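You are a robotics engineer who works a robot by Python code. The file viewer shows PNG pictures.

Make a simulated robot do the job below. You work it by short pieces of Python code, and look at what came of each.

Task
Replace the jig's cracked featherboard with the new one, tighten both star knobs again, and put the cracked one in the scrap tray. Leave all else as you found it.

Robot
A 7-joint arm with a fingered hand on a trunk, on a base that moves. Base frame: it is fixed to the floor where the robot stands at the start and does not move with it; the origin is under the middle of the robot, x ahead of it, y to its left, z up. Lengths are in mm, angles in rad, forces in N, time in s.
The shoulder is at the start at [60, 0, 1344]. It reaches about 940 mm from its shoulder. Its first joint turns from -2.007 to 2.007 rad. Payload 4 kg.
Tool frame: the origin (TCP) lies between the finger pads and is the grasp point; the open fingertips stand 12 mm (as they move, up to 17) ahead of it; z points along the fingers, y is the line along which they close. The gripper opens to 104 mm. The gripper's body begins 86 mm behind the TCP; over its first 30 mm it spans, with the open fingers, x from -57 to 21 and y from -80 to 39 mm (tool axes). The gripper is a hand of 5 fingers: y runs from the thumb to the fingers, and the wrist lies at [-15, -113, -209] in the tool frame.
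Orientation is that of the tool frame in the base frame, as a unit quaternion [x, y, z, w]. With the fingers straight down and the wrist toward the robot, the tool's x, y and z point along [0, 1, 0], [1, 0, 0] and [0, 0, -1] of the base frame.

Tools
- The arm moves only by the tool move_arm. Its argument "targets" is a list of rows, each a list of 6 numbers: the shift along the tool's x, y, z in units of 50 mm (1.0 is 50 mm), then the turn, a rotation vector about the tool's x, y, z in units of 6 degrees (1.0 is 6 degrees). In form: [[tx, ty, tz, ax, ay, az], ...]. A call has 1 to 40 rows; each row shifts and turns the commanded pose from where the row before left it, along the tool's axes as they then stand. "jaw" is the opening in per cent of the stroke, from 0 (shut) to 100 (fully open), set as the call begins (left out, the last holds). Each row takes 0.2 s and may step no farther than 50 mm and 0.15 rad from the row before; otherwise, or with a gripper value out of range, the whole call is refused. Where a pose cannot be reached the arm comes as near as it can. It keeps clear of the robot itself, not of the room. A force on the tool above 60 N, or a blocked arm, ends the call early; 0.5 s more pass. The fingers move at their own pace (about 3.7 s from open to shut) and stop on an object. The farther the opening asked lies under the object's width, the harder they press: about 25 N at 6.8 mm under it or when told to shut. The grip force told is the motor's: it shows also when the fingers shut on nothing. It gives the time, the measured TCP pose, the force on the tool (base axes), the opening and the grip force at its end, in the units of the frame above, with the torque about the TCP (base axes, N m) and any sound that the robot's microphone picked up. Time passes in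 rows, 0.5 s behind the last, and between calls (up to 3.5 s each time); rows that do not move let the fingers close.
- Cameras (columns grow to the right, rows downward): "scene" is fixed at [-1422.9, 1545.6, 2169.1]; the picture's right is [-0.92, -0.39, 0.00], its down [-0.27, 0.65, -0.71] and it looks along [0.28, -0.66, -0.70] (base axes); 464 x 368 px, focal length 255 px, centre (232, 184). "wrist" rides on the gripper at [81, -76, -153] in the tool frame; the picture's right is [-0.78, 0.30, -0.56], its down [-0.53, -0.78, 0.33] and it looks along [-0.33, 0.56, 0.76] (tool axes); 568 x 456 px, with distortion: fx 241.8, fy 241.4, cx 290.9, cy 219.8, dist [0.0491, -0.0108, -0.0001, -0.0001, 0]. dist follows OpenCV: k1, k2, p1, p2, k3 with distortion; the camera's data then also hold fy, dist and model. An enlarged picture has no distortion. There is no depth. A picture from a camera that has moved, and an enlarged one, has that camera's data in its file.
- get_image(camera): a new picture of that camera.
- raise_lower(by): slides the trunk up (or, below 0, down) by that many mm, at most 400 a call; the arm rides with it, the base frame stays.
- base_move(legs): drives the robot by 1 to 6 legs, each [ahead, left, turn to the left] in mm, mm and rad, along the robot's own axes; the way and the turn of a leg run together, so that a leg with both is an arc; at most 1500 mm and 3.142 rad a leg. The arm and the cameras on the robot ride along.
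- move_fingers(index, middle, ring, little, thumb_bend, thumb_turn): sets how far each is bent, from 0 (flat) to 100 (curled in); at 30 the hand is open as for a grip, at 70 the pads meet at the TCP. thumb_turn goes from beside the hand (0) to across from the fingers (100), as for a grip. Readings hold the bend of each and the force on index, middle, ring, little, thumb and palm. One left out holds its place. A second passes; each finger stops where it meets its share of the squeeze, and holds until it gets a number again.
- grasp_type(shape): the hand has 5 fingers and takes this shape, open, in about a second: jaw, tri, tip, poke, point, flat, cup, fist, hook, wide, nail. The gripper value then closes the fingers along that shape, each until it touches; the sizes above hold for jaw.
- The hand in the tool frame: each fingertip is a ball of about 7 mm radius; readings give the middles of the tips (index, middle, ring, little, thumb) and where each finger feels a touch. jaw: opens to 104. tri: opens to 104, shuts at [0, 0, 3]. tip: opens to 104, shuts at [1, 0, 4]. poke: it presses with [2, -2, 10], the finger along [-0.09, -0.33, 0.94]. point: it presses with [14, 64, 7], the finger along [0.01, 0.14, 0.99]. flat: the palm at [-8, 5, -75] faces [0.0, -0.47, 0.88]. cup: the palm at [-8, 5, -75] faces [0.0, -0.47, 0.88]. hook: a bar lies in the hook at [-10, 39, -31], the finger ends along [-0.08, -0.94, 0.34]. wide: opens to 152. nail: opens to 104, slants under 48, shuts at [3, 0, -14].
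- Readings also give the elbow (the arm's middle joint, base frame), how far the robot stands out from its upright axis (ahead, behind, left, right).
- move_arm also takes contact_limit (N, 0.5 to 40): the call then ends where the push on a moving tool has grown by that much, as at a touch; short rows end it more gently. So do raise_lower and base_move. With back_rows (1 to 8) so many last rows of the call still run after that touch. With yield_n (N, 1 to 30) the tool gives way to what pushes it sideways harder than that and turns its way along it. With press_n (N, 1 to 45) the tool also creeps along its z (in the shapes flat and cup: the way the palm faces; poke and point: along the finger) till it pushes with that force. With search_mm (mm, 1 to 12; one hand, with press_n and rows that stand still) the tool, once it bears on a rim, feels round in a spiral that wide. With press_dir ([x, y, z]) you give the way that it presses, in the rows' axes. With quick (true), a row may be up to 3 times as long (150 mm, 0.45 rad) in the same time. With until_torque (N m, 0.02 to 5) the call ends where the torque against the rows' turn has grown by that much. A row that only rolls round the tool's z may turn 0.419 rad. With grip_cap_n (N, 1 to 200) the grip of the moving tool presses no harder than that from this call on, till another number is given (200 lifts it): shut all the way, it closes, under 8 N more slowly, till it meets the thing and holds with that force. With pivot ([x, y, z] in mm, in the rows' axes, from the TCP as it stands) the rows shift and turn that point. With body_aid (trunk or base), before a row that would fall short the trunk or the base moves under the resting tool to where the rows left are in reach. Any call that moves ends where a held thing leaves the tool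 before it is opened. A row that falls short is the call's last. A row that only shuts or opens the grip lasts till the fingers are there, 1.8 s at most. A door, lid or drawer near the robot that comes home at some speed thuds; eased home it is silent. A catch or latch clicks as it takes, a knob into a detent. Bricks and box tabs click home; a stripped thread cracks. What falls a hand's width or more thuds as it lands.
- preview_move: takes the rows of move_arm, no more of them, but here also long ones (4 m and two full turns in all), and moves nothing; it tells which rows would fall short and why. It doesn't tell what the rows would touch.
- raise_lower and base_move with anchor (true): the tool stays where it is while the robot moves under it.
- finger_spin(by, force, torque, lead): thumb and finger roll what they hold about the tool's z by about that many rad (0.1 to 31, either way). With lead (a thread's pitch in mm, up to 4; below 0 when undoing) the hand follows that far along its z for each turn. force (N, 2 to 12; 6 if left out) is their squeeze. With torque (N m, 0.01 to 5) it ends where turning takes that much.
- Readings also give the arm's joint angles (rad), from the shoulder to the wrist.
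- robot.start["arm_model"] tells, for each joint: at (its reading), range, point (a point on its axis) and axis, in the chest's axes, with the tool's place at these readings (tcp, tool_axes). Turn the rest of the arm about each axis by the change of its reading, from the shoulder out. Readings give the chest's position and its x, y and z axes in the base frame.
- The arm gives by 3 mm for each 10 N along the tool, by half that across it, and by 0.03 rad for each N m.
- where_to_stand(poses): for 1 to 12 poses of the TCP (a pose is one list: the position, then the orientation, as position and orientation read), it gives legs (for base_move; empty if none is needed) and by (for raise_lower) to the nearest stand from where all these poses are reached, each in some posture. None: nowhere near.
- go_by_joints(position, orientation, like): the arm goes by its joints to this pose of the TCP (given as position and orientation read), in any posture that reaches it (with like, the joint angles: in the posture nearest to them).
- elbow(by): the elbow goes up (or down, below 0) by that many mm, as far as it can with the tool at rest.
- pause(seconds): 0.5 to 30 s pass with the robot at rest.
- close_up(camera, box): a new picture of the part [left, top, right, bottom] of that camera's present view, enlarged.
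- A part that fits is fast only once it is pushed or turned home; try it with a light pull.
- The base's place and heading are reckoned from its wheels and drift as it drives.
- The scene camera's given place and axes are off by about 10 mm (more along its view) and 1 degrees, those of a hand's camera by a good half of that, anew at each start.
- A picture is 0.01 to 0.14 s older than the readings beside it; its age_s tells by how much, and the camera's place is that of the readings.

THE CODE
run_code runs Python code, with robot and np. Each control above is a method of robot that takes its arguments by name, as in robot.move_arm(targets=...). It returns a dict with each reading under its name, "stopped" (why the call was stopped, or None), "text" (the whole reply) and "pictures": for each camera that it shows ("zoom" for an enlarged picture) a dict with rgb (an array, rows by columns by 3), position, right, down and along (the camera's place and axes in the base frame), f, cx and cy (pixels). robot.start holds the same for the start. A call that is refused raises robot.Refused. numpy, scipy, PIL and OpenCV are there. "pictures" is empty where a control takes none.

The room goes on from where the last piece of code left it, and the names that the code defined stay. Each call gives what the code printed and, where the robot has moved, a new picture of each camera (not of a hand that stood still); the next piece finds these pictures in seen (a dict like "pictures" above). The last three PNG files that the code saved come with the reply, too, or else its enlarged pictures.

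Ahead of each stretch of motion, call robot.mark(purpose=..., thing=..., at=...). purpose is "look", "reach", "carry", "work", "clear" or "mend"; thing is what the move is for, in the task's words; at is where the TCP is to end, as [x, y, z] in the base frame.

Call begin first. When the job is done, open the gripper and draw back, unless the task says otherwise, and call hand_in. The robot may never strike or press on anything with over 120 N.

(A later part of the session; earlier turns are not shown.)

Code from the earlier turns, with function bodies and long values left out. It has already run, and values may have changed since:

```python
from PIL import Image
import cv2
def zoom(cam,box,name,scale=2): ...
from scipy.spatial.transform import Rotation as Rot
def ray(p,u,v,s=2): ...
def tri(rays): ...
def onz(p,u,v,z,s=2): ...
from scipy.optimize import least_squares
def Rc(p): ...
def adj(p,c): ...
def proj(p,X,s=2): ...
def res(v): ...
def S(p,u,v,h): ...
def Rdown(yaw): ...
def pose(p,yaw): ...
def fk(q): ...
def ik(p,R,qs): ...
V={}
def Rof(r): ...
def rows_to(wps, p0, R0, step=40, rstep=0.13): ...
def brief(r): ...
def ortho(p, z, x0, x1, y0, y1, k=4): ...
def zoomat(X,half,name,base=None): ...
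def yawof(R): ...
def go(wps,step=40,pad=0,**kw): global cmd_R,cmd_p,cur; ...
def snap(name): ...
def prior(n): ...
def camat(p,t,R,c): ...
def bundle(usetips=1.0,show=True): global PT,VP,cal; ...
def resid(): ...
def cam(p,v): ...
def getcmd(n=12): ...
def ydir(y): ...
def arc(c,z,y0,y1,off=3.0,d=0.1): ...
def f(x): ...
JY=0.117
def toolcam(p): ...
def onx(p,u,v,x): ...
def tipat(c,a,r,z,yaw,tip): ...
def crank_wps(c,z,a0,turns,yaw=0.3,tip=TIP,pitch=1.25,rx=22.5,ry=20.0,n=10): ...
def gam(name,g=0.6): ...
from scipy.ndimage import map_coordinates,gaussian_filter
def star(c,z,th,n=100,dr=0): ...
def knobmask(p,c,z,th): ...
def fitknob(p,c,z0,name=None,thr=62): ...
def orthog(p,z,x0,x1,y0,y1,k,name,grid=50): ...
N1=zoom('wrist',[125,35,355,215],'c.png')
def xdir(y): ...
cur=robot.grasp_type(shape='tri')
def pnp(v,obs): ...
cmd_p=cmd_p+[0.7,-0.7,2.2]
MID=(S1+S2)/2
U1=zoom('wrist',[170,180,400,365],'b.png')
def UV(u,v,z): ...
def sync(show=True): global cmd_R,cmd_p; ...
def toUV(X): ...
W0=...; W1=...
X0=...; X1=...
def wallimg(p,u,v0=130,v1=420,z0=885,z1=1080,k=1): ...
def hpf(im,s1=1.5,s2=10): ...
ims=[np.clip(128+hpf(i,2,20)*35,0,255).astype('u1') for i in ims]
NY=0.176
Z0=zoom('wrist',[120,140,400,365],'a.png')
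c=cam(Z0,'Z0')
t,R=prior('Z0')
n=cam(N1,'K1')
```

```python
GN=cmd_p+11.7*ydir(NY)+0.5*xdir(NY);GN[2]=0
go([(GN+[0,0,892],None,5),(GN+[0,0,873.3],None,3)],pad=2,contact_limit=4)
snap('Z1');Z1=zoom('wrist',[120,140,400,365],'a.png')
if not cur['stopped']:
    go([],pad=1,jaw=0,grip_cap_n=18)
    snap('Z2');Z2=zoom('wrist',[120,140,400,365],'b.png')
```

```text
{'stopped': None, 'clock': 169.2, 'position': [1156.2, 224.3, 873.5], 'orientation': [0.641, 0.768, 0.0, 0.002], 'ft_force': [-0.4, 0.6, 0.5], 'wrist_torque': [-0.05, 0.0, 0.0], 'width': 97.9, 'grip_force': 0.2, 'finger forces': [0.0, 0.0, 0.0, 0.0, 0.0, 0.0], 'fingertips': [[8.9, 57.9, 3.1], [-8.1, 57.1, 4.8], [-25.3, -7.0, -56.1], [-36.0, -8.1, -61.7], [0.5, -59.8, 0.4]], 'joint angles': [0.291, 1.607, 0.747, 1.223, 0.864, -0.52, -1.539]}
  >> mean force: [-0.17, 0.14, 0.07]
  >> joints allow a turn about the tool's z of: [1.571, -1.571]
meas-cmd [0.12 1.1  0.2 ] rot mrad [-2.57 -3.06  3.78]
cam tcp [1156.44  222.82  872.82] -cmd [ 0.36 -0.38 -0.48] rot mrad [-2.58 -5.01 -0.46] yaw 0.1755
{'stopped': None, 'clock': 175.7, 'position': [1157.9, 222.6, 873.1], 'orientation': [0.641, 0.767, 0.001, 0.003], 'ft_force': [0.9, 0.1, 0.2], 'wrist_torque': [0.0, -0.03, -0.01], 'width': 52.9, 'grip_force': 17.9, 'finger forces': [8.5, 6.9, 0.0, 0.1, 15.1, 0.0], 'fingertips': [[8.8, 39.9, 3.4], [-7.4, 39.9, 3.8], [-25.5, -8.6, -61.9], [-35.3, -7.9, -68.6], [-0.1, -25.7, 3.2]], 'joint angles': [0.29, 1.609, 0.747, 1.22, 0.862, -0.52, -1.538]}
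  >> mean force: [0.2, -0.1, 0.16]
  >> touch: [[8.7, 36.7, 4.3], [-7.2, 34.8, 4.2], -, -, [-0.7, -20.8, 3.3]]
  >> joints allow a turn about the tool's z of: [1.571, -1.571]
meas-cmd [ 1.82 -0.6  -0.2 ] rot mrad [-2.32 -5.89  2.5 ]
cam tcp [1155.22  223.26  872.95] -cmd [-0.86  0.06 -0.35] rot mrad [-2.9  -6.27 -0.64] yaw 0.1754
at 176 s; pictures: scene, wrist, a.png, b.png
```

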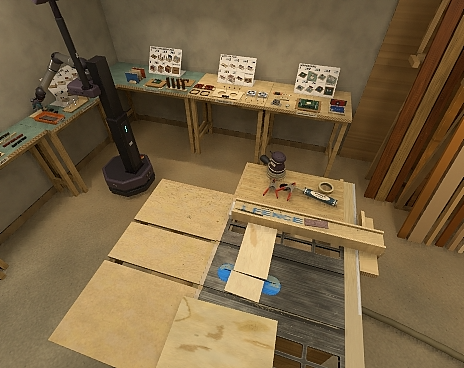

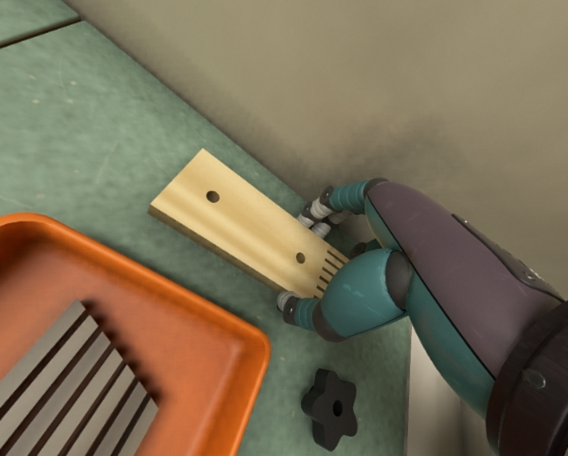

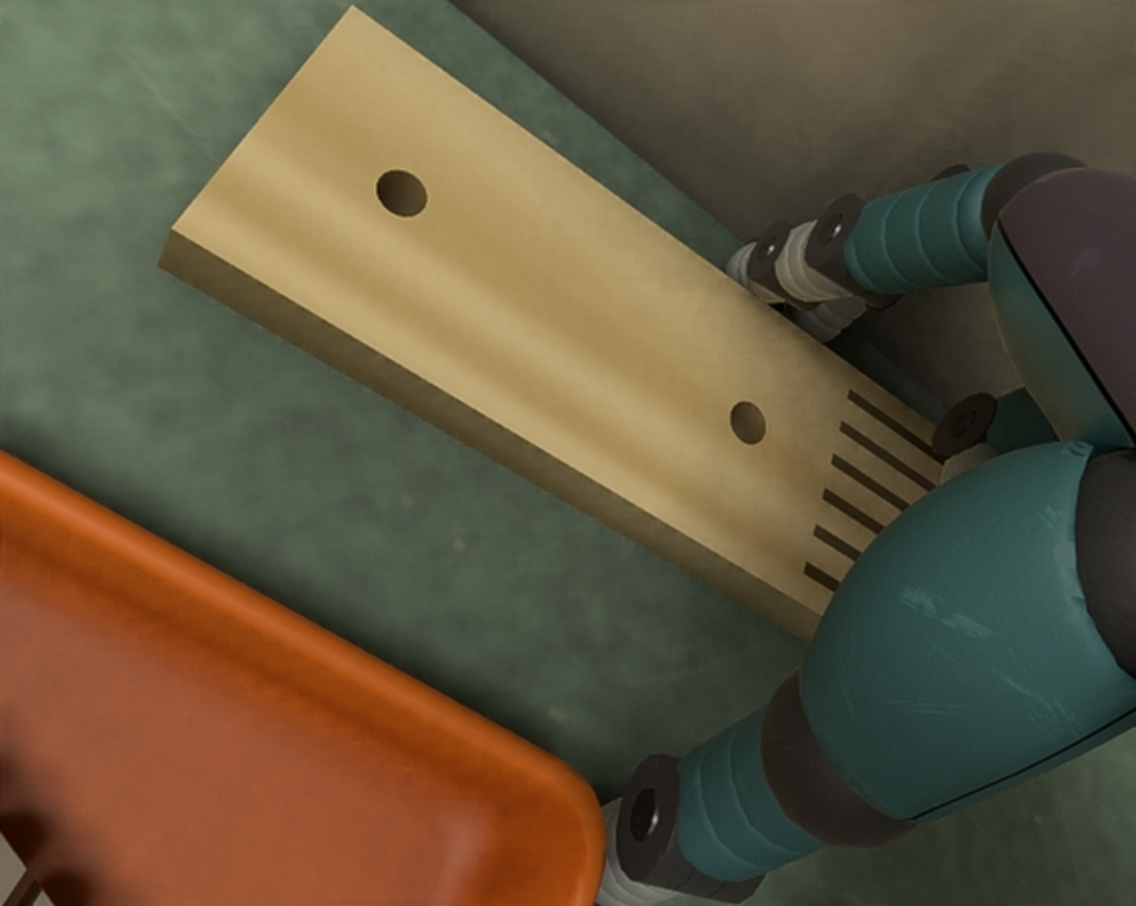

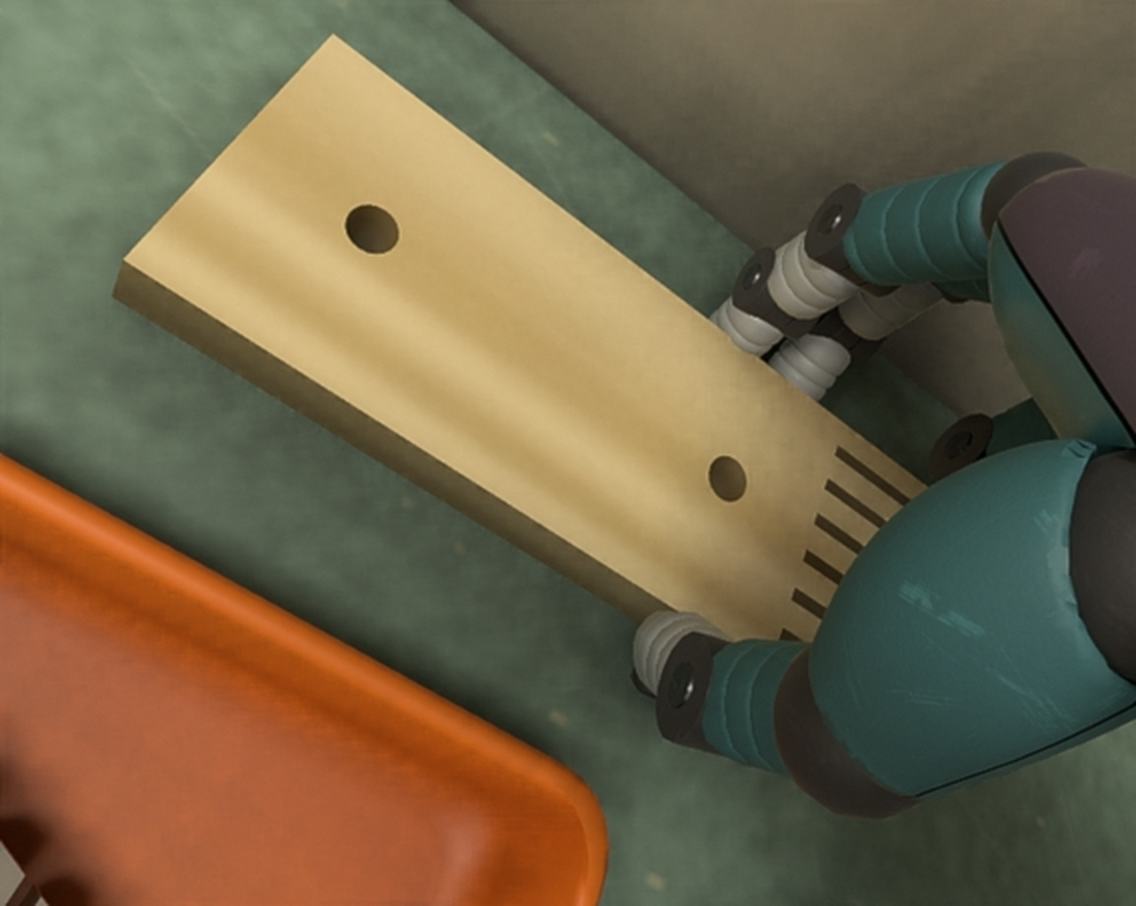

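```python
tc=toolcam(Z2);h2=onz(tc,372,229,-3.0);h1=onz(tc,727,479,-3.0);print(h1,h2,np.linalg.norm(h2-h1))
dy=np.arctan2(h2[1]-h1[1],h2[0]-h1[0]);print(dy)
yi=JY+dy;Ri=Rdown(yi);GI=np.array([*MID,0])-Ri@((h1+h2)/2);GI[2]=0;print(GI,GI+Ri@h1,GI+Ri@h2)
robot.mark(purpose='carry',thing='new featherboard',at=[GI[0],GI[1],892])
go([(GN+[-1,0,890],None,8),(GN+[-8,0,918],None,16),(UV(120,150,965),None),(UV(35,70,978),Rdown((NY+yi)/2)),(GI+[0,20,975],Ri),(GI+[0,0,965],None,12)])
snap('N2');N2=zoom('wrist',[70,130,380,385],'a.png')
```

```text
[ 2.8   7.77 -3.  ] [82.77 12.22 -3.  ] 80.09352550127807
0.055575817449012965
[944.37 -16.62   0.  ] [951.55 -12.52   3.  ] [942.2   67.02   3.  ]
{'stopped': None, 'clock': 180.1, 'position': [944.4, -17.6, 963.7], 'orientation': [0.641, 0.768, 0.001, 0.002], 'ft_force': [-0.4, 0.0, -0.6], 'wrist_torque': [-0.02, -0.02, -0.01], 'width': 52.3, 'grip_force': 17.5, 'finger forces': [8.6, 6.9, 0.1, 0.0, 15.3, 0.0], 'fingertips': [[8.8, 39.9, 3.4], [-7.4, 39.9, 3.8], [-24.7, -3.7, -65.4], [-37.6, -5.2, -71.9], [0.1, -25.3, 3.1]], 'joint angles': [1.168, 1.279, 0.71, 2.128, 0.211, -0.538, -1.302]}
  >> touch: [[8.6, 36.4, 4.1], [-7.8, 34.9, 4.1], -, -, [0.0, -20.9, 3.4]]
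  >> joints allow a turn about the tool's z of: [3.491, -3.665]
meas-cmd [ 0.03 -0.98 -1.3 ] rot mrad [-1.04 -4.35  7.21]
cam tcp [942.83 -17.69 963.49] -cmd [-1.55 -1.07 -1.51] rot mrad [-2.99 -4.33  1.31] yaw 0.1739
at 180 s; pictures: scene, wrist, a.png
```

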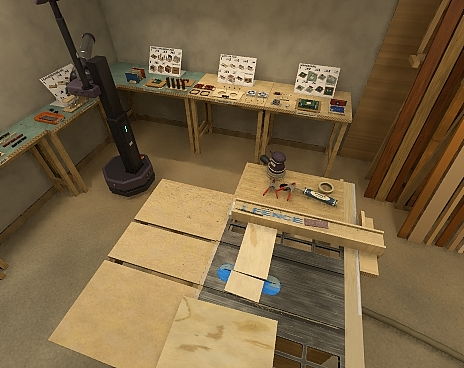

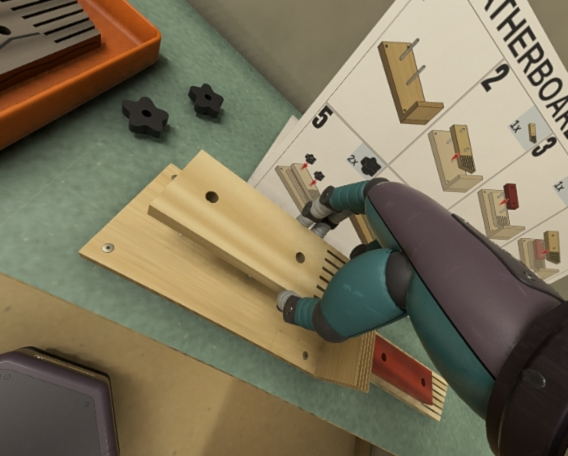

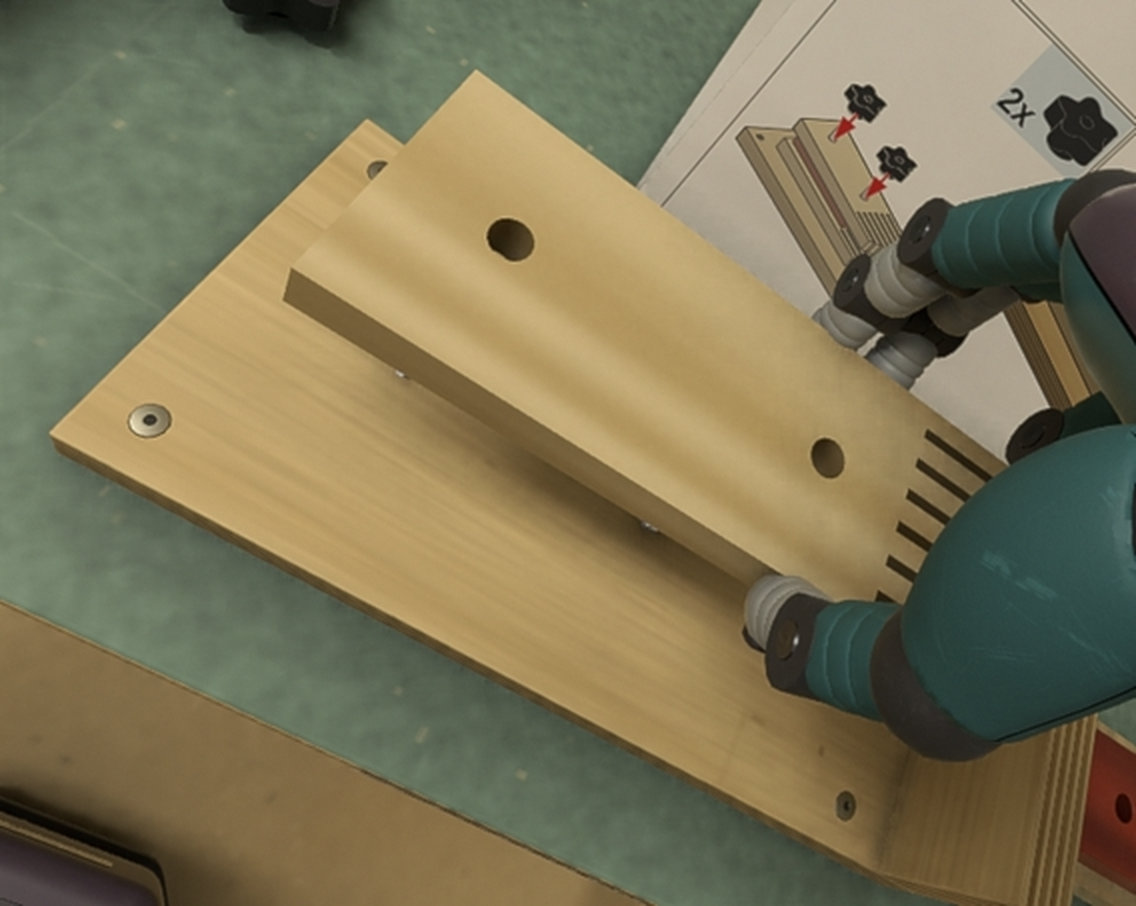

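```python
def zoomq(box): return robot.close_up(camera='wrist',box=[int(b) for b in box])['pictures']['zoom']
def zoomX(v,X,half=38):
    u,w=proj(cam(V[v],v),np.array(X,float),1)
    l=int(np.clip(u-half*1.25,0,568-2.5*half));t=int(np.clip(w-half,0,456-2*half));return zoomq([l,t,l+2.5*half,t+2*half])
def circ(c,r,n=36):
    a=np.linspace(0,2*np.pi,n,endpoint=False);return np.c_[c[0]+r*np.cos(a),c[1]+r*np.sin(a),np.full(n,c[2])],np.c_[-np.sin(a),np.cos(a),0*a]
def seg(a,b,n=20):
    a=np.array(a,float);b=np.array(b,float);return a+np.linspace(0,1,n)[:,None]*(b-a),np.tile((b-a)/np.linalg.norm(b-a),(n,1))
def edges(p,P,T,rad):
    im=np.dstack([gaussian_filter(p['rgb'][...,k].astype(float),0.7) for k in range(3)])
    uv=proj(p,P,1);d=proj(p,P+T*0.1,1)-uv;d/=np.linalg.norm(d,axis=1)[:,None];nn=np.c_[-d[:,1],d[:,0]]
    s=np.arange(-rad,rad+.01,.1);Q=uv[:,None]+s[None,:,None]*nn[:,None]
    g=0
    for k in range(3):
        pr=np.mean([map_coordinates(im[...,k],[Q[...,1]-.5+o*d[:,1:2],Q[...,0]-.5+o*d[:,0:1]],order=3,mode='nearest') for o in(-1,0,1)],0);g=g+np.gradient(pr,axis=1)**2
    i=g.argmax(1);w=np.sqrt(g.max(1))*10
    ok=(i>0)&(i<len(s)-1)&(w>4)&(uv[:,0]>3)&(uv[:,1]>3)&(uv[:,0]<im.shape[1]-3)&(uv[:,1]<im.shape[0]-3)
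    return Q[np.arange(len(P)),i],nn,ok
def screw(v,n):
    z=zoomX(v,PT[n]);p=cam(z,v);u=proj(p,PT[n],1);g=z['rgb'].astype(float).mean(2)
    sc=np.linalg.norm(proj(p,circ(PT[n],1.3)[0],1)-u,axis=1).mean()
    dog=gaussian_filter(g,sc*0.6)-gaussian_filter(g,sc*1.3);yy,xx=np.mgrid[:g.shape[0],:g.shape[1]]+.5
    dog[np.hypot(xx-u[0],yy-u[1])>sc*2.2]=1e3;j=np.unravel_index(dog.argmin(),dog.shape)
    m=np.hypot(xx-xx[j],yy-yy[j])<sc*1.7;w=np.clip(np.percentile(g[m],65)*0.85-g,0,None)*m
    return (n,z,2*(w*xx).sum()/w.sum()-.5,2*(w*yy).sum()/w.sum()-.5)
def model(kind,gx):
    # part frame = tool-like axes: x to the left (s2), y to the back, z down; origin mid between holes on the top face; gx = grip place
    if kind=='board':
        L=[circ([40,0,0],4.5),circ([-40,0,0],4.5),seg([63,28,0],[gx+25,28,0]),seg([63,-28,0],[gx+22,-28,0]),seg([65,-26,0],[65,26,0]),seg([63,-28,15],[gx+15,-28,15],10)]
    else:
        L=[circ([40,0,0],4.5),seg([58,19.8,0],[gx+25,19.8,0]),seg([gx-20,19.8,0],[gx-35,19.8,0],8),seg([58,-20,14.8],[gx+12,-20,14.8]),seg([60,-18,14.8],[60,18,14.8]),seg([60,-20,3],[60,-20,12],0)]
    return np.vstack([l[0] for l in L]),np.vstack([l[1] for l in L]),np.concatenate([[i]*len(l[0]) for i,l in enumerate(L)])
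def fitpart(z,kind,x0,name=None,tiltsd=0.02):
    p=toolcam(z);P,T,I=model(kind,-x0[3]);x=np.array(x0,float)
    for rad in (7,4,2,1.5):
        R=Rot.from_rotvec(x[:3]).as_matrix();Q,nn,ok=edges(p,P@R.T+x[3:],T@R.T,rad)
        f=lambda y:np.r_[(((proj(p,P@Rot.from_rotvec(y[:3]).as_matrix().T+y[3:],1)-Q)*nn).sum(1))[ok]/0.3,y[:2]/tiltsd]
        s=least_squares(f,x,loss='soft_l1',x_scale=[.01]*3+[1]*3);x=s.x
    r=s.fun[:-2]*.3;print('part rot mrad',x[:3]*1000,'pos',x[3:],'rms px %.2f'%r.std(),ok.sum(),'/',len(ok),[round(float(r[I[ok]==i].mean()),2) for i in np.unique(I[ok])])
    if name:
        im=cv2.resize(z['rgb'],None,fx=2,fy=2,interpolation=cv2.INTER_CUBIC)
        for q in proj(p,P@Rot.from_rotvec(x[:3]).as_matrix().T+x[3:],2): cv2.circle(im,(int(q[0]),int(q[1])),1,(0,255,0),-1)
        Image.fromarray(im).save(name)
    return x
def holes(v,x,depth=15):
    t,R=VP[v] if v in VP else prior(v);Rp=Rot.from_rotvec(x[:3]).as_matrix()
    H=[t+R@(Rp@np.array([a,0,depth])+x[3:]) for a in(-40,40)]
    e=[toUV(H[0])-[0,-40,0],toUV(H[1])-[0,40,0]];ax_=R@Rp@[0,0,1]
    print(v,'hole1 du,dv,z',e[0],'hole2',e[1],'axis tilt mrad u,v',np.round([ax_@ydir(JY)*1000,ax_@xdir(JY)*1000],1));return e
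pnp('X0',[('s1',X0,905,379)]) if False else None
xr=fitpart(X1,'board',[0,0,0,36,-1,-2]);pnp('X1',[('BL',X1,14,76),('FR',X1,692,891)]);holes('X1',xr)
xr=fitpart(U1,'board',[0,0,0,19,-1,-2]);pnp('U1',[('BL',U1,91,120)]);holes('U1',xr)
N3=zoomq([120,140,400,365])
xn=fitpart(N3,'board',[0,0,0.055,42.8,10,-3],'a.png')
ob=[screw('N2','FL'),screw('N2','FR'),('FL',N2,149,420),('FR',N2,846,805),('jFL',N2,50,433),('jBL',N2,367,119)]
pnp('N2',ob);holes('N2',xn)
```

```text
part rot mrad [-3.2  -7.87 -0.51] pos [36.31 -1.07 -2.77] rms px 0.12 120 / 142 [-0.04, -0.08, 0.02, 0.01, -0.0, -0.04]
pnp X1 [951.34  -6.86 968.57] yaw 0.1143 corr [ 0.53  0.12 -1.03] [-0.68  0.54  0.35] res [ 0.1 -0.7 -0.4  0.7]
X1 hole1 du,dv,z [ -0.58   1.78 956.67] hole2 [ -0.41   1.77 955.87] axis tilt mrad u,v [  1.9 -10. ]
part rot mrad [-1.4  15.95  9.08] pos [18.85 -0.66 -2.6 ] rms px 0.28 133 / 142 [-0.09, -0.03, 0.02, 0.02, 0.48, 0.04]
pnp U1 [949.54   9.42 967.96] yaw 0.1147 corr [0.13 0.04 0.09] [-0.12  0.45 -0.02] res [-0.2 -0.1]
U1 hole1 du,dv,z [ -0.53   1.11 954.88] hole2 [  0.38   1.09 956.33] axis tilt mrad u,v [-2.3 18.2]
part rot mrad [  6.6  -14.4   53.41] pos [43.01 10.09 -2.55] rms px 0.15 140 / 142 [-0.21, -0.09, 0.01, -0.03, 0.02, -0.0]
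pnp N2 [943.76 -17.88 963.8 ] yaw 0.1761 corr [ 0.08 -0.02 -0.69] [-0.11 -0.58 -0.26] res [ 0.1  0.1 -0.   0.   0.7 -0.5 -0.6  0.7 -0.2  0.1 -0.4 -0.3]
N2 hole1 du,dv,z [ -0.65  -1.17 951.96] hole2 [ -1.11  -1.18 950.6 ] axis tilt mrad u,v [ -2. -17.]
at 180 s; pictures: a.png
```

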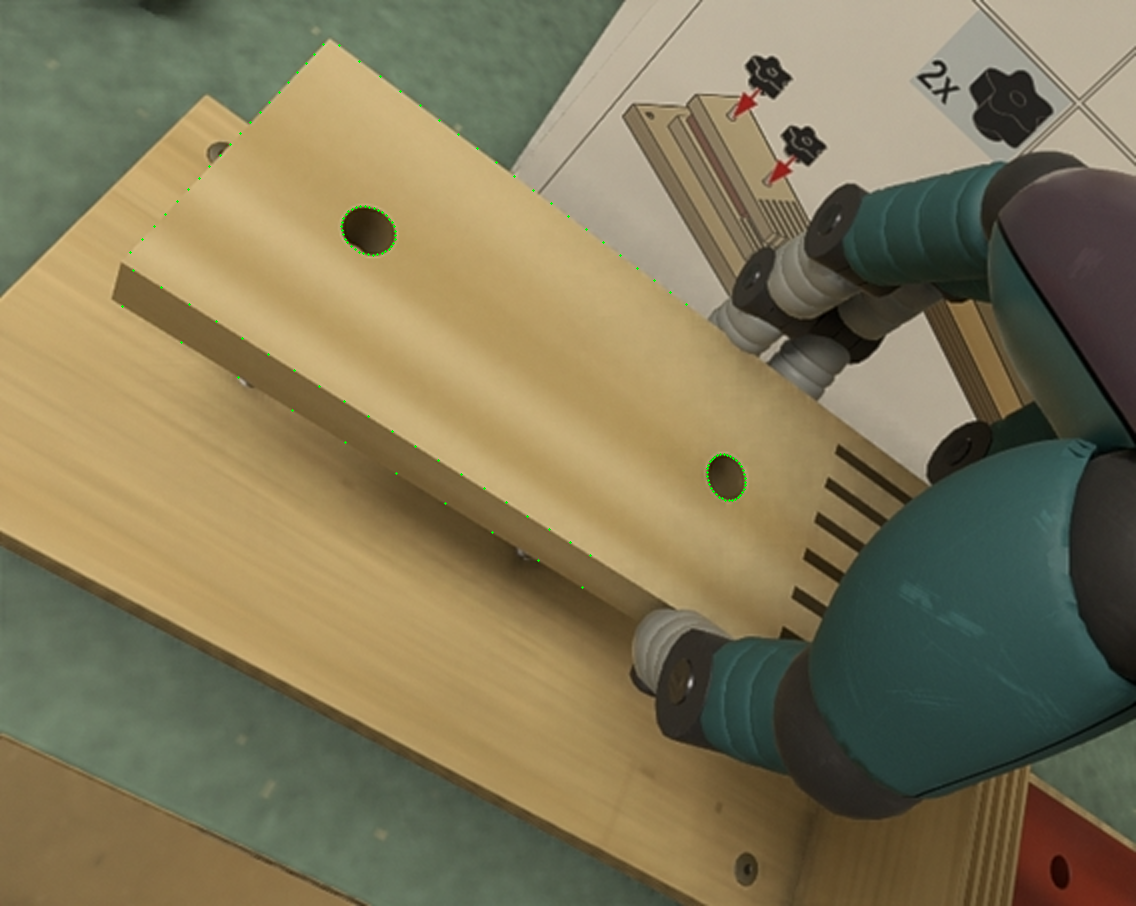

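```python
yi2=yi-0.004;GI2=GI+0.6*ydir(JY)+1.4*xdir(JY)
Ri2=Rot.from_rotvec(0.008*ydir(JY)).as_matrix()@Rdown(yi2)
go([(GI2+[0,0,962.5],Ri2,2.5),(GI2+[0,0,950],None,1.6)],pad=0,contact_limit=4)
if cur['stopped']: sync()
snap('N4');N4=zoom('wrist',[120,140,400,365],'a.png')
xn4=fitpart(N4,'board',xn);pnp('N4',[screw('N4','FL'),screw('N4','FR')]);holes('N4',xn4)
```

```text
{'stopped': "stopped in row 8: the force on the tool changed by as much as was asked; the commanded pose now lies on the row's line, as far along as the tool got", 'clock': 182.3, 'position': [945.7, -14.8, 958.2], 'orientation': [0.644, 0.765, 0.001, -0.004], 'ft_force': [0.6, -0.4, -0.4], 'wrist_torque': [-0.02, 0.02, -0.01], 'width': 52.4, 'grip_force': 18.2, 'finger forces': [8.9, 7.1, 0.0, 0.1, 15.7, 0.1], 'fingertips': [[8.8, 39.9, 3.4], [-7.4, 39.9, 3.8], [-24.7, -3.7, -65.4], [-37.6, -5.2, -71.9], [0.1, -25.3, 3.1]], 'joint angles': [1.157, 1.299, 0.707, 2.115, 0.211, -0.545, -1.292]}
  >> touch: [[9.0, 35.7, 3.8], [-7.8, 34.4, 4.6], -, -, [-0.6, -21.0, 3.3]]
  >> joints allow a turn about the tool's z of: [3.142, -3.665]
  >> stopped in row 8: the force on the tool changed by as much as was asked; the commanded pose now lies on the row's line, as far along as the tool got
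meas-cmd [0.89 0.35 8.2 ] rot mrad [-1.26  3.88  2.77]
sync [945.46 -15.08 957.6 ] was [944.81 -15.15 950.  ] [-0.69 -0.25  1.06]
cam tcp [945.36 -15.86 956.06] -cmd [ 0.55 -0.71 -1.54] rot mrad [-2.52  1.08 -2.2 ] yaw 0.1664
part rot mrad [ 7.08 -3.86 53.28] pos [42.92 10.1  -3.1 ] rms px 0.22 141 / 142 [-0.2, -0.08, -0.0, -0.04, 0.07, -0.09]
pnp N4 [945.29 -14.63 957.96] yaw 0.1669 corr [ 0.44  0.12 -1.94] [-0.    0.65  0.67] res [ 0.  -0.4 -0.1  0.4]
N4 hole1 du,dv,z [  1.21   1.99 946.23] hole2 [  1.48   1.99 946.45] axis tilt mrad u,v [-9.7  2.8]
at 182 s; pictures: scene, wrist, a.png
```

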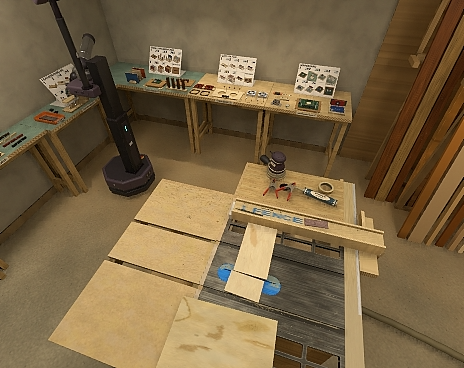

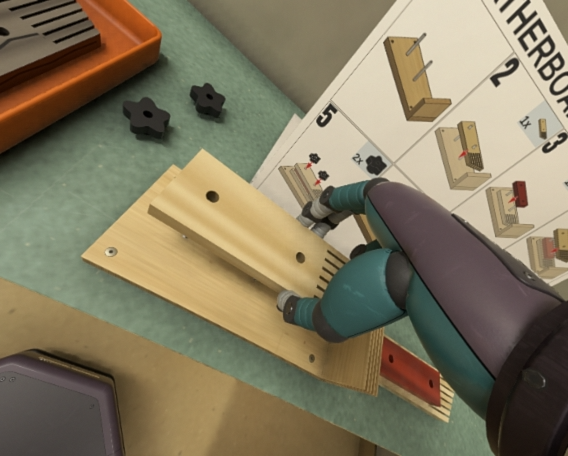

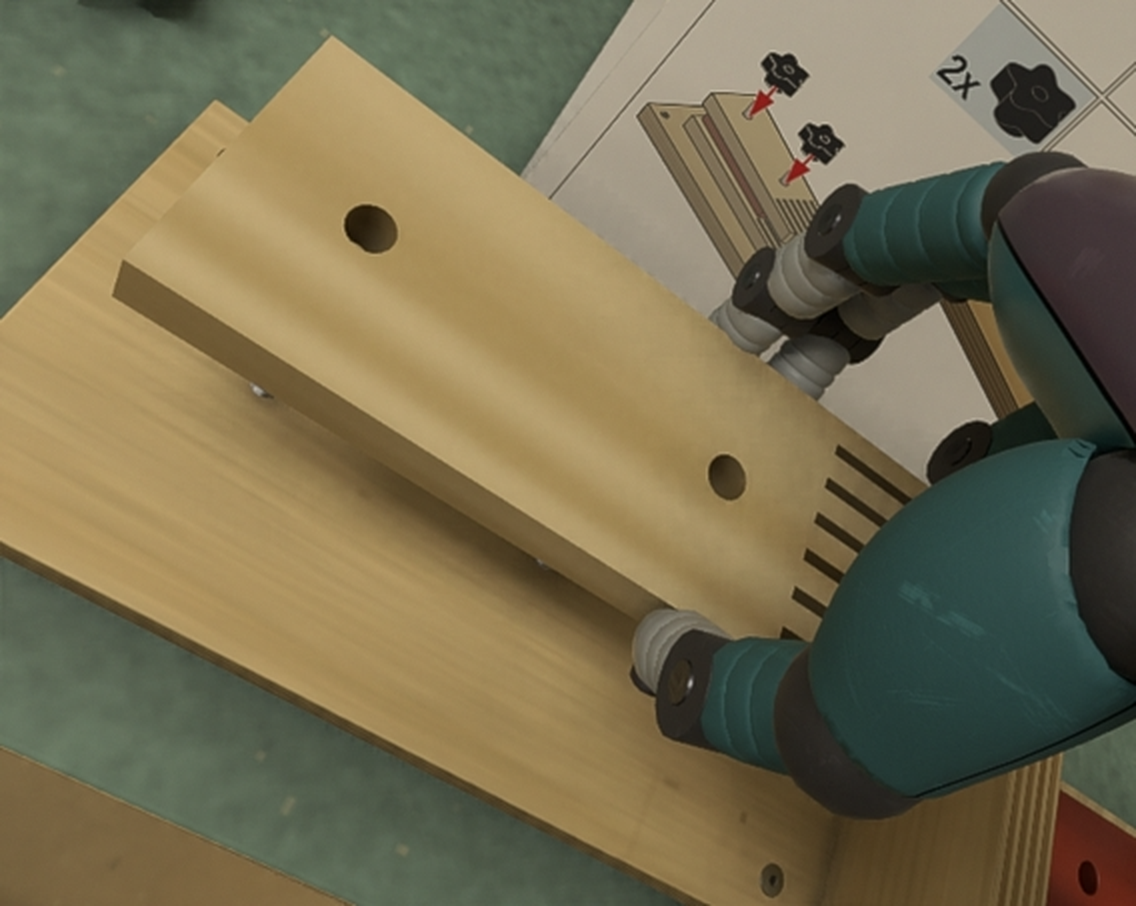

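```python
GI3=GI2-1.2*ydir(JY)-1.9*xdir(JY)
go([(GI3+[0,0,cmd_p[2]],None,0.6)],pad=2,press_n=2.5)
sync()
snap('N5');N5=zoom('wrist',[120,140,400,365],'a.png')
xn5=fitpart(N5,'board',xn4);pnp('N5',[screw('N5','FL'),screw('N5','FR')]);holes('N5',xn5)
```

```text
{'stopped': None, 'clock': 183.8, 'position': [944.3, -16.0, 956.3], 'orientation': [0.644, 0.765, 0.001, -0.004], 'ft_force': [-0.4, -0.8, -0.6], 'wrist_torque': [0.0, 0.02, -0.03], 'width': 51.5, 'grip_force': 18.3, 'finger forces': [8.4, 7.4, 0.0, 0.1, 15.7, 0.1], 'fingertips': [[7.2, 40.1, 4.1], [-8.5, 39.3, 3.2], [-24.7, -3.7, -65.4], [-37.6, -5.2, -71.9], [0.6, -26.0, 2.8]], 'joint angles': [1.164, 1.304, 0.702, 2.114, 0.201, -0.541, -1.292]}
  >> mean force: [0.23, -0.44, -0.83]
  >> touch: [[8.2, 36.2, 4.9], [-9.2, 34.7, 3.2], -, -, [0.7, -20.4, 2.9]]
  >> joints allow a turn about the tool's z of: [3.142, -3.665]
meas-cmd [ 0.46  1.18 -1.3 ] rot mrad [-1.26  3.88  2.77]
sync [944.59 -16.71 955.77] was [943.84 -17.18 957.6 ] [-0.65 -0.16  1.1 ]
cam tcp [943.13 -16.72 956.08] -cmd [-0.71  0.46  0.31] rot mrad [-2.55  0.88 -1.65] yaw 0.1669
part rot mrad [ -2.24 -16.77  66.12] pos [42.39 10.15 -2.63] rms px 0.12 139 / 142 [-0.19, -0.1, 0.02, -0.02, 0.01, -0.01]
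pnp N5 [943.94 -16.79 956.  ] yaw 0.1673 corr [ 0.31 -0.01 -1.8 ] [ 0.19 -0.15 -0.05] res [ 0.2 -0.3 -0.2  0.4]
N5 hole1 du,dv,z [ -0.67  -0.71 944.3 ] hole2 [  0.59  -0.72 943.5 ] axis tilt mrad u,v [  0. -10.]
at 184 s; pictures: scene, wrist, a.png
```

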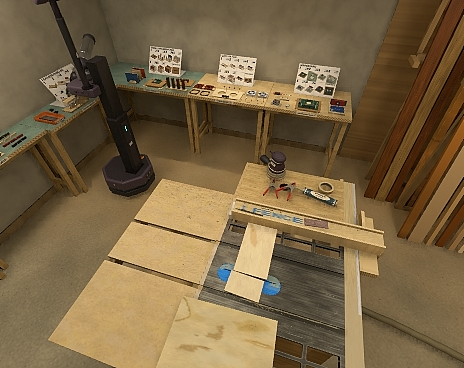

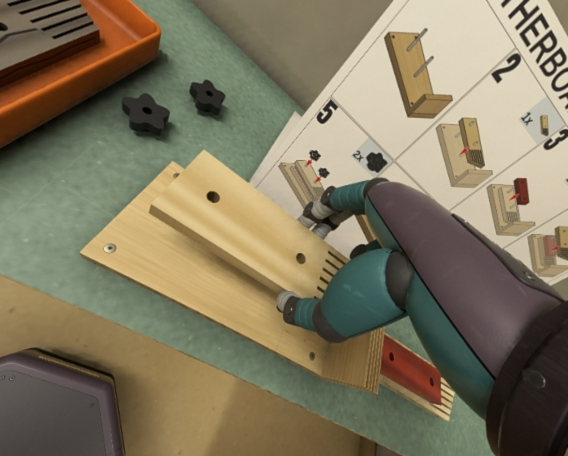

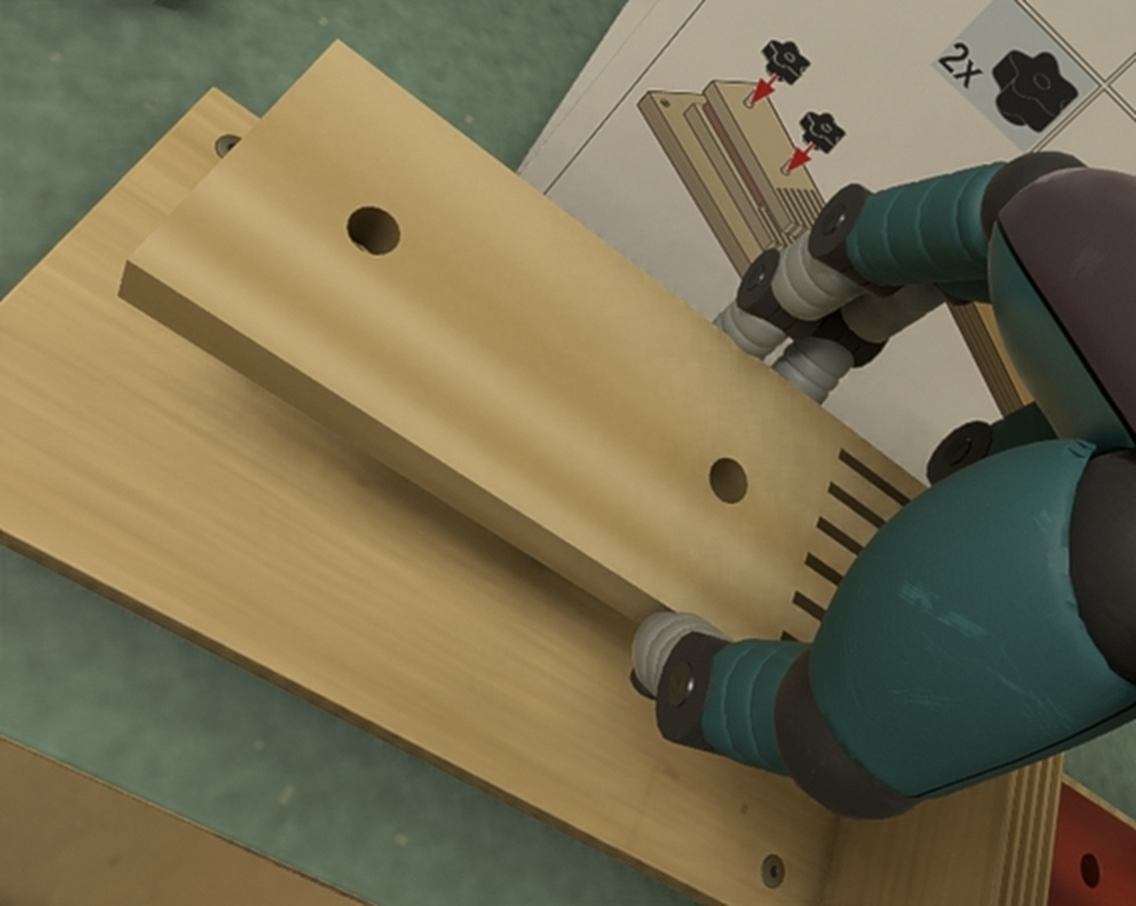

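```python
go([(GI3+[0,0.2,946],None,3),(GI3+[0,0.3,898],None,5),(GI3+[0,0.3,888],None,1.5)],contact_limit=6)
if cur['stopped']: sync()
snap('N6');N6=zoom('wrist',[120,140,400,365],'a.png')
xn6=fitpart(N6,'board',xn5);pnp('N6',[screw('N6','FL')]);holes('N6',xn6)
```

```text
{'stopped': "stopped in row 21: the force on the tool changed by as much as was asked; the commanded pose now lies on the row's line, as far along as the tool got", 'clock': 188.8, 'position': [944.4, -16.8, 890.3], 'orientation': [0.644, 0.765, 0.002, -0.003], 'ft_force': [1.2, -0.7, 0.0], 'wrist_torque': [0.0, -0.03, -0.02], 'width': 52.3, 'grip_force': 18.0, 'finger forces': [8.2, 7.5, 0.0, 0.0, 15.1, 0.1], 'fingertips': [[9.4, 40.3, 3.4], [-8.5, 39.3, 3.2], [-24.7, -3.7, -65.4], [-37.6, -5.2, -71.9], [-1.2, -26.5, 2.5]], 'joint angles': [1.161, 1.508, 0.649, 1.988, 0.075, -0.579, -1.304]}
  >> touch: [[9.2, 35.7, 3.5], [-8.8, 34.2, 3.0], -, -, [-0.2, -21.3, 3.2]]
  >> joints allow a turn about the tool's z of: [1.396, -3.665]
  >> stopped in row 21: the force on the tool changed by as much as was asked; the commanded pose now lies on the row's line, as far along as the tool got
meas-cmd [0.56 0.08 2.3 ] rot mrad [-1.02  1.06  2.76]
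sync [944.58 -16.33 890.62] was [943.84 -16.88 888.  ] [-0.68 -0.06  1.  ]
cam tcp [945.11 -15.53 890.02] -cmd [ 1.28  1.35 -0.6 ] rot mrad [-0.56 -1.07 -1.85] yaw 0.1667
part rot mrad [-2.   -4.94 42.17] pos [42.22  9.3  -3.05] rms px 0.42 126 / 142 [0.08, -0.2, -0.01, -0.01, 0.04, 0.07]
pnp N6 [944.4  -15.52 890.52] yaw 0.1689 corr [ 0.12  0.04 -0.13] [-0.05  0.88  0.21] res [-0.1 -0.1]
N6 hole1 du,dv,z [  0.07   0.47 878.79] hole2 [ -0.71   0.47 878.98] axis tilt mrad u,v [2.  2.5]
at 189 s; pictures: scene, wrist, a.png
```

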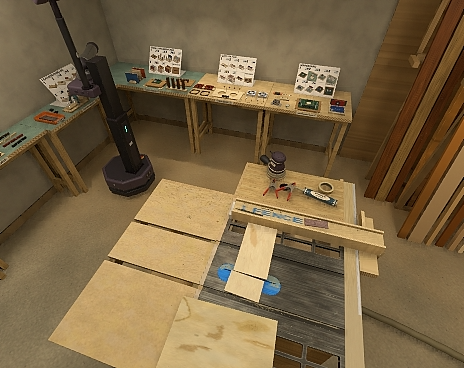

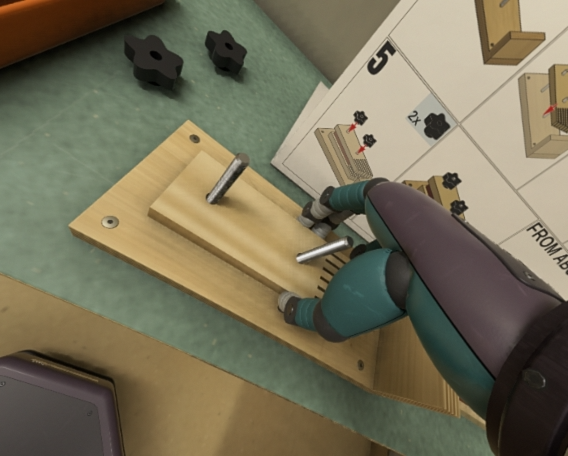

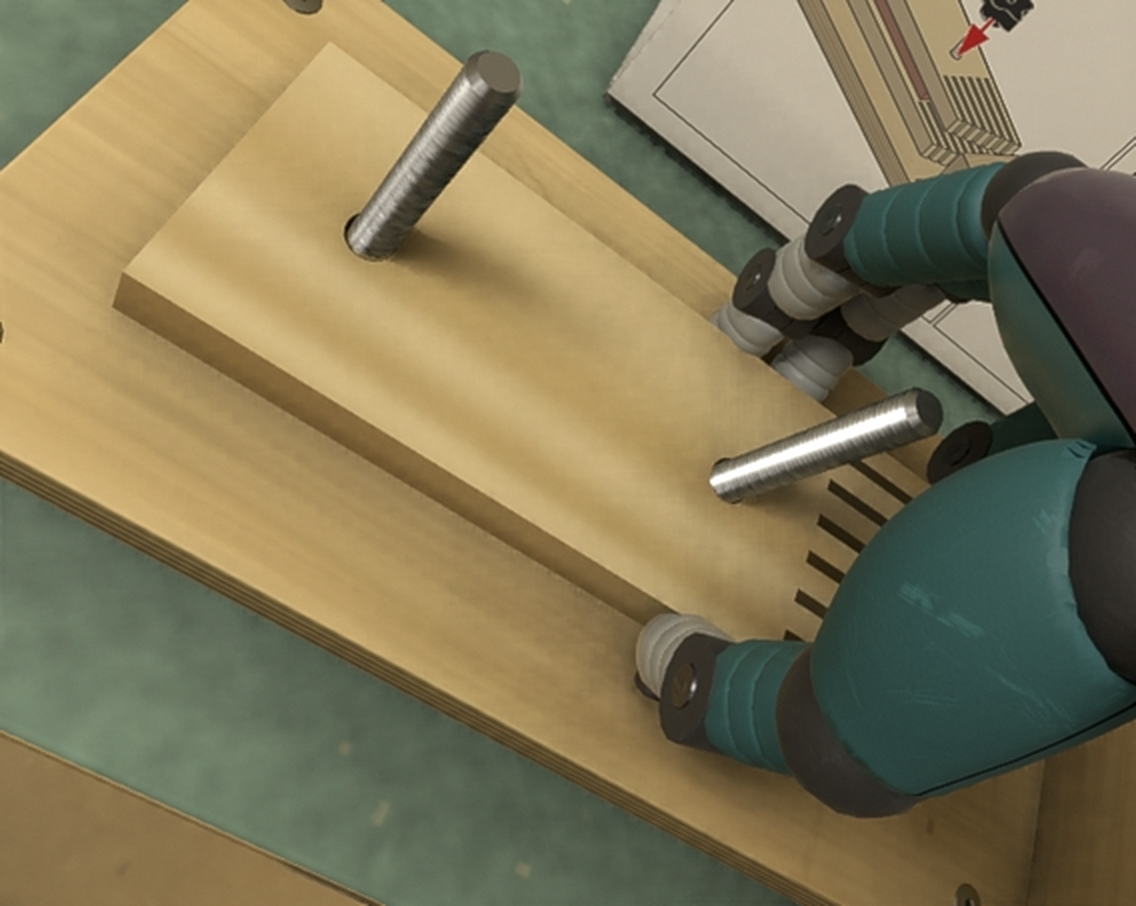

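```python
robot.mark(purpose='clear',thing='new featherboard',at=(GI3+[0,0,950]).tolist())
go([],pad=1,jaw=76)
robot.mark(purpose='reach',thing='red spacer',at=UV(0,-280,887).tolist())
go([(GI3+[1,0,908],None,18),(GI3+[4,0,945],Rdown(0.15)),(UV(0,-70,968),Rdown(JY)),(UV(0,-215,968),None,49),(UV(0,-262,950),None,49),(UV(0,-280,915),None),(UV(0,-280,898),None,17),(UV(0,-280,887.5),None,6)])
go([],pad=1,jaw=0,grip_cap_n=16)
snap('P0');P0=zoom('wrist',[170,180,400,365],'a.png')
xs0=fitpart(W0,'spacer',[0,0,0,0,-1,-3]);pnp('W0',[('BL',W0,269,45),('s2',W0,569,241),('cBL',W0,637,89)]);holes('W0',xs0)
xs1=fitpart(W1,'spacer',xs0,'c.png');pnp('W1',[('BL',W1,167,166),('cBL',W1,497,182),('c1',W1,778,368)]);holes('W1',xs1)
xs=fitpart(P0,'spacer',xs1,'a.png')
```

```text
{'stopped': None, 'clock': 190.3, 'position': [944.3, -16.7, 890.3], 'orientation': [0.644, 0.765, 0.001, -0.004], 'ft_force': [-0.1, -0.2, 0.2], 'wrist_torque': [0.0, -0.04, 0.03], 'width': 76.4, 'grip_force': 0.0, 'finger forces': [0.0, 0.1, 0.0, 0.0, 0.0, 0.1], 'fingertips': [[8.9, 46.4, 3.9], [-9.1, 47.2, 4.0], [-24.3, -7.2, -56.3], [-36.3, -8.1, -62.7], [-0.2, -47.7, 2.7]], 'joint angles': [1.161, 1.508, 0.649, 1.988, 0.075, -0.581, -1.304]}
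  >> mean force: [0.35, -0.28, 0.2]
  >> joints allow a turn about the tool's z of: [1.396, -3.665]
meas-cmd [ 0.46  0.18 -0.32] rot mrad [-1.26  3.88  2.77]
{'stopped': None, 'clock': 193.2, 'position': [979.5, -251.2, 887.9], 'orientation': [0.663, 0.748, 0.001, 0.0], 'ft_force': [1.3, 0.0, -0.1], 'wrist_torque': [0.01, 0.02, 0.01], 'width': 76.3, 'grip_force': 0.0, 'finger forces': [0.0, 0.0, 0.1, 0.0, 0.1, 0.0], 'fingertips': [[8.9, 46.4, 3.9], [-9.1, 47.2, 4.0], [-24.6, -7.3, -54.9], [-35.6, -9.2, -61.1], [-0.2, -47.7, 2.7]], 'joint angles': [1.403, 1.478, 0.639, 1.501, -0.04, 0.042, -1.335]}
  >> joints allow a turn about the tool's z of: [6.109, -2.443]
meas-cmd [-0.06 -0.36  0.4 ] rot mrad [ 1.5  -1.33  3.34]
{'stopped': None, 'clock': 195.6, 'position': [979.6, -251.4, 888.0], 'orientation': [0.664, 0.748, 0.001, 0.0], 'ft_force': [-0.3, 0.2, 0.4], 'wrist_torque': [-0.02, 0.02, 0.0], 'width': 34.0, 'grip_force': 16.1, 'finger forces': [7.9, 7.5, 0.0, 0.1, 15.5, 0.1], 'fingertips': [[8.1, 23.6, 2.8], [-7.5, 23.0, 3.8], [-25.1, -6.9, -61.3], [-35.6, -7.1, -66.7], [0.3, -26.2, 2.6]], 'joint angles': [1.403, 1.478, 0.639, 1.501, -0.04, 0.042, -1.335]}
  >> mean force: [0.02, -0.02, 0.18]
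  >> touch: [[9.7, 18.7, 4.1], [-8.5, 19.6, 4.1], -, -, [-0.1, -20.8, 2.7]]
  >> joints allow a turn about the tool's z of: [6.109, -2.443]
meas-cmd [ 0.04 -0.56  0.5 ] rot mrad [ 1.49 -1.33  1.84]
cam tcp [ 979.31 -250.67  886.97] -cmd [-0.25  0.16 -0.53] rot mrad [-0.37 -2.86  1.87] yaw 0.1189
part rot mrad [-27.37  11.33   0.55] pos [-0.86 -1.11 -2.21] rms px 0.45 96 / 104 [0.04, -0.08, 0.06, 0.02, 0.03]
pnp W0 [948.03  27.79 905.69] yaw 0.1143 corr [ 0.13  0.06 -0.37] [ 0.43 -0.04 -0.11] res [ 0.6 -0.4 -0.1  0.  -0.4  0.4]
W0 hole1 du,dv,z [  0.36  -0.31 892.54] hole2 [  0.61  -0.31 893.27] axis tilt mrad u,v [25.2  9. ]
part rot mrad [-23.09 -26.39  -3.67] pos [-0.34 -2.05 -5.41] rms px 0.47 102 / 104 [0.38, -0.14, 0.08, 0.14, 0.02]
pnp W1 [947.34  27.4  968.13] yaw 0.1142 corr [-0.01  0.02 -0.43] [-0.    0.17  0.28] res [ 0.4 -0.4 -1.2 -0.2  0.8  0.7]
W1 hole1 du,dv,z [ -1.23  -0.64 959.72] hole2 [ -1.28  -0.67 957.39] axis tilt mrad u,v [ 20.3 -29.1]
part rot mrad [-16.51  -0.81 -20.77] pos [-1.27 -0.69 -2.35] rms px 0.36 104 / 104 [0.66, -0.05, -0.03, 0.04, -0.01]
at 196 s; pictures: scene, wrist, c.png, a.png
```

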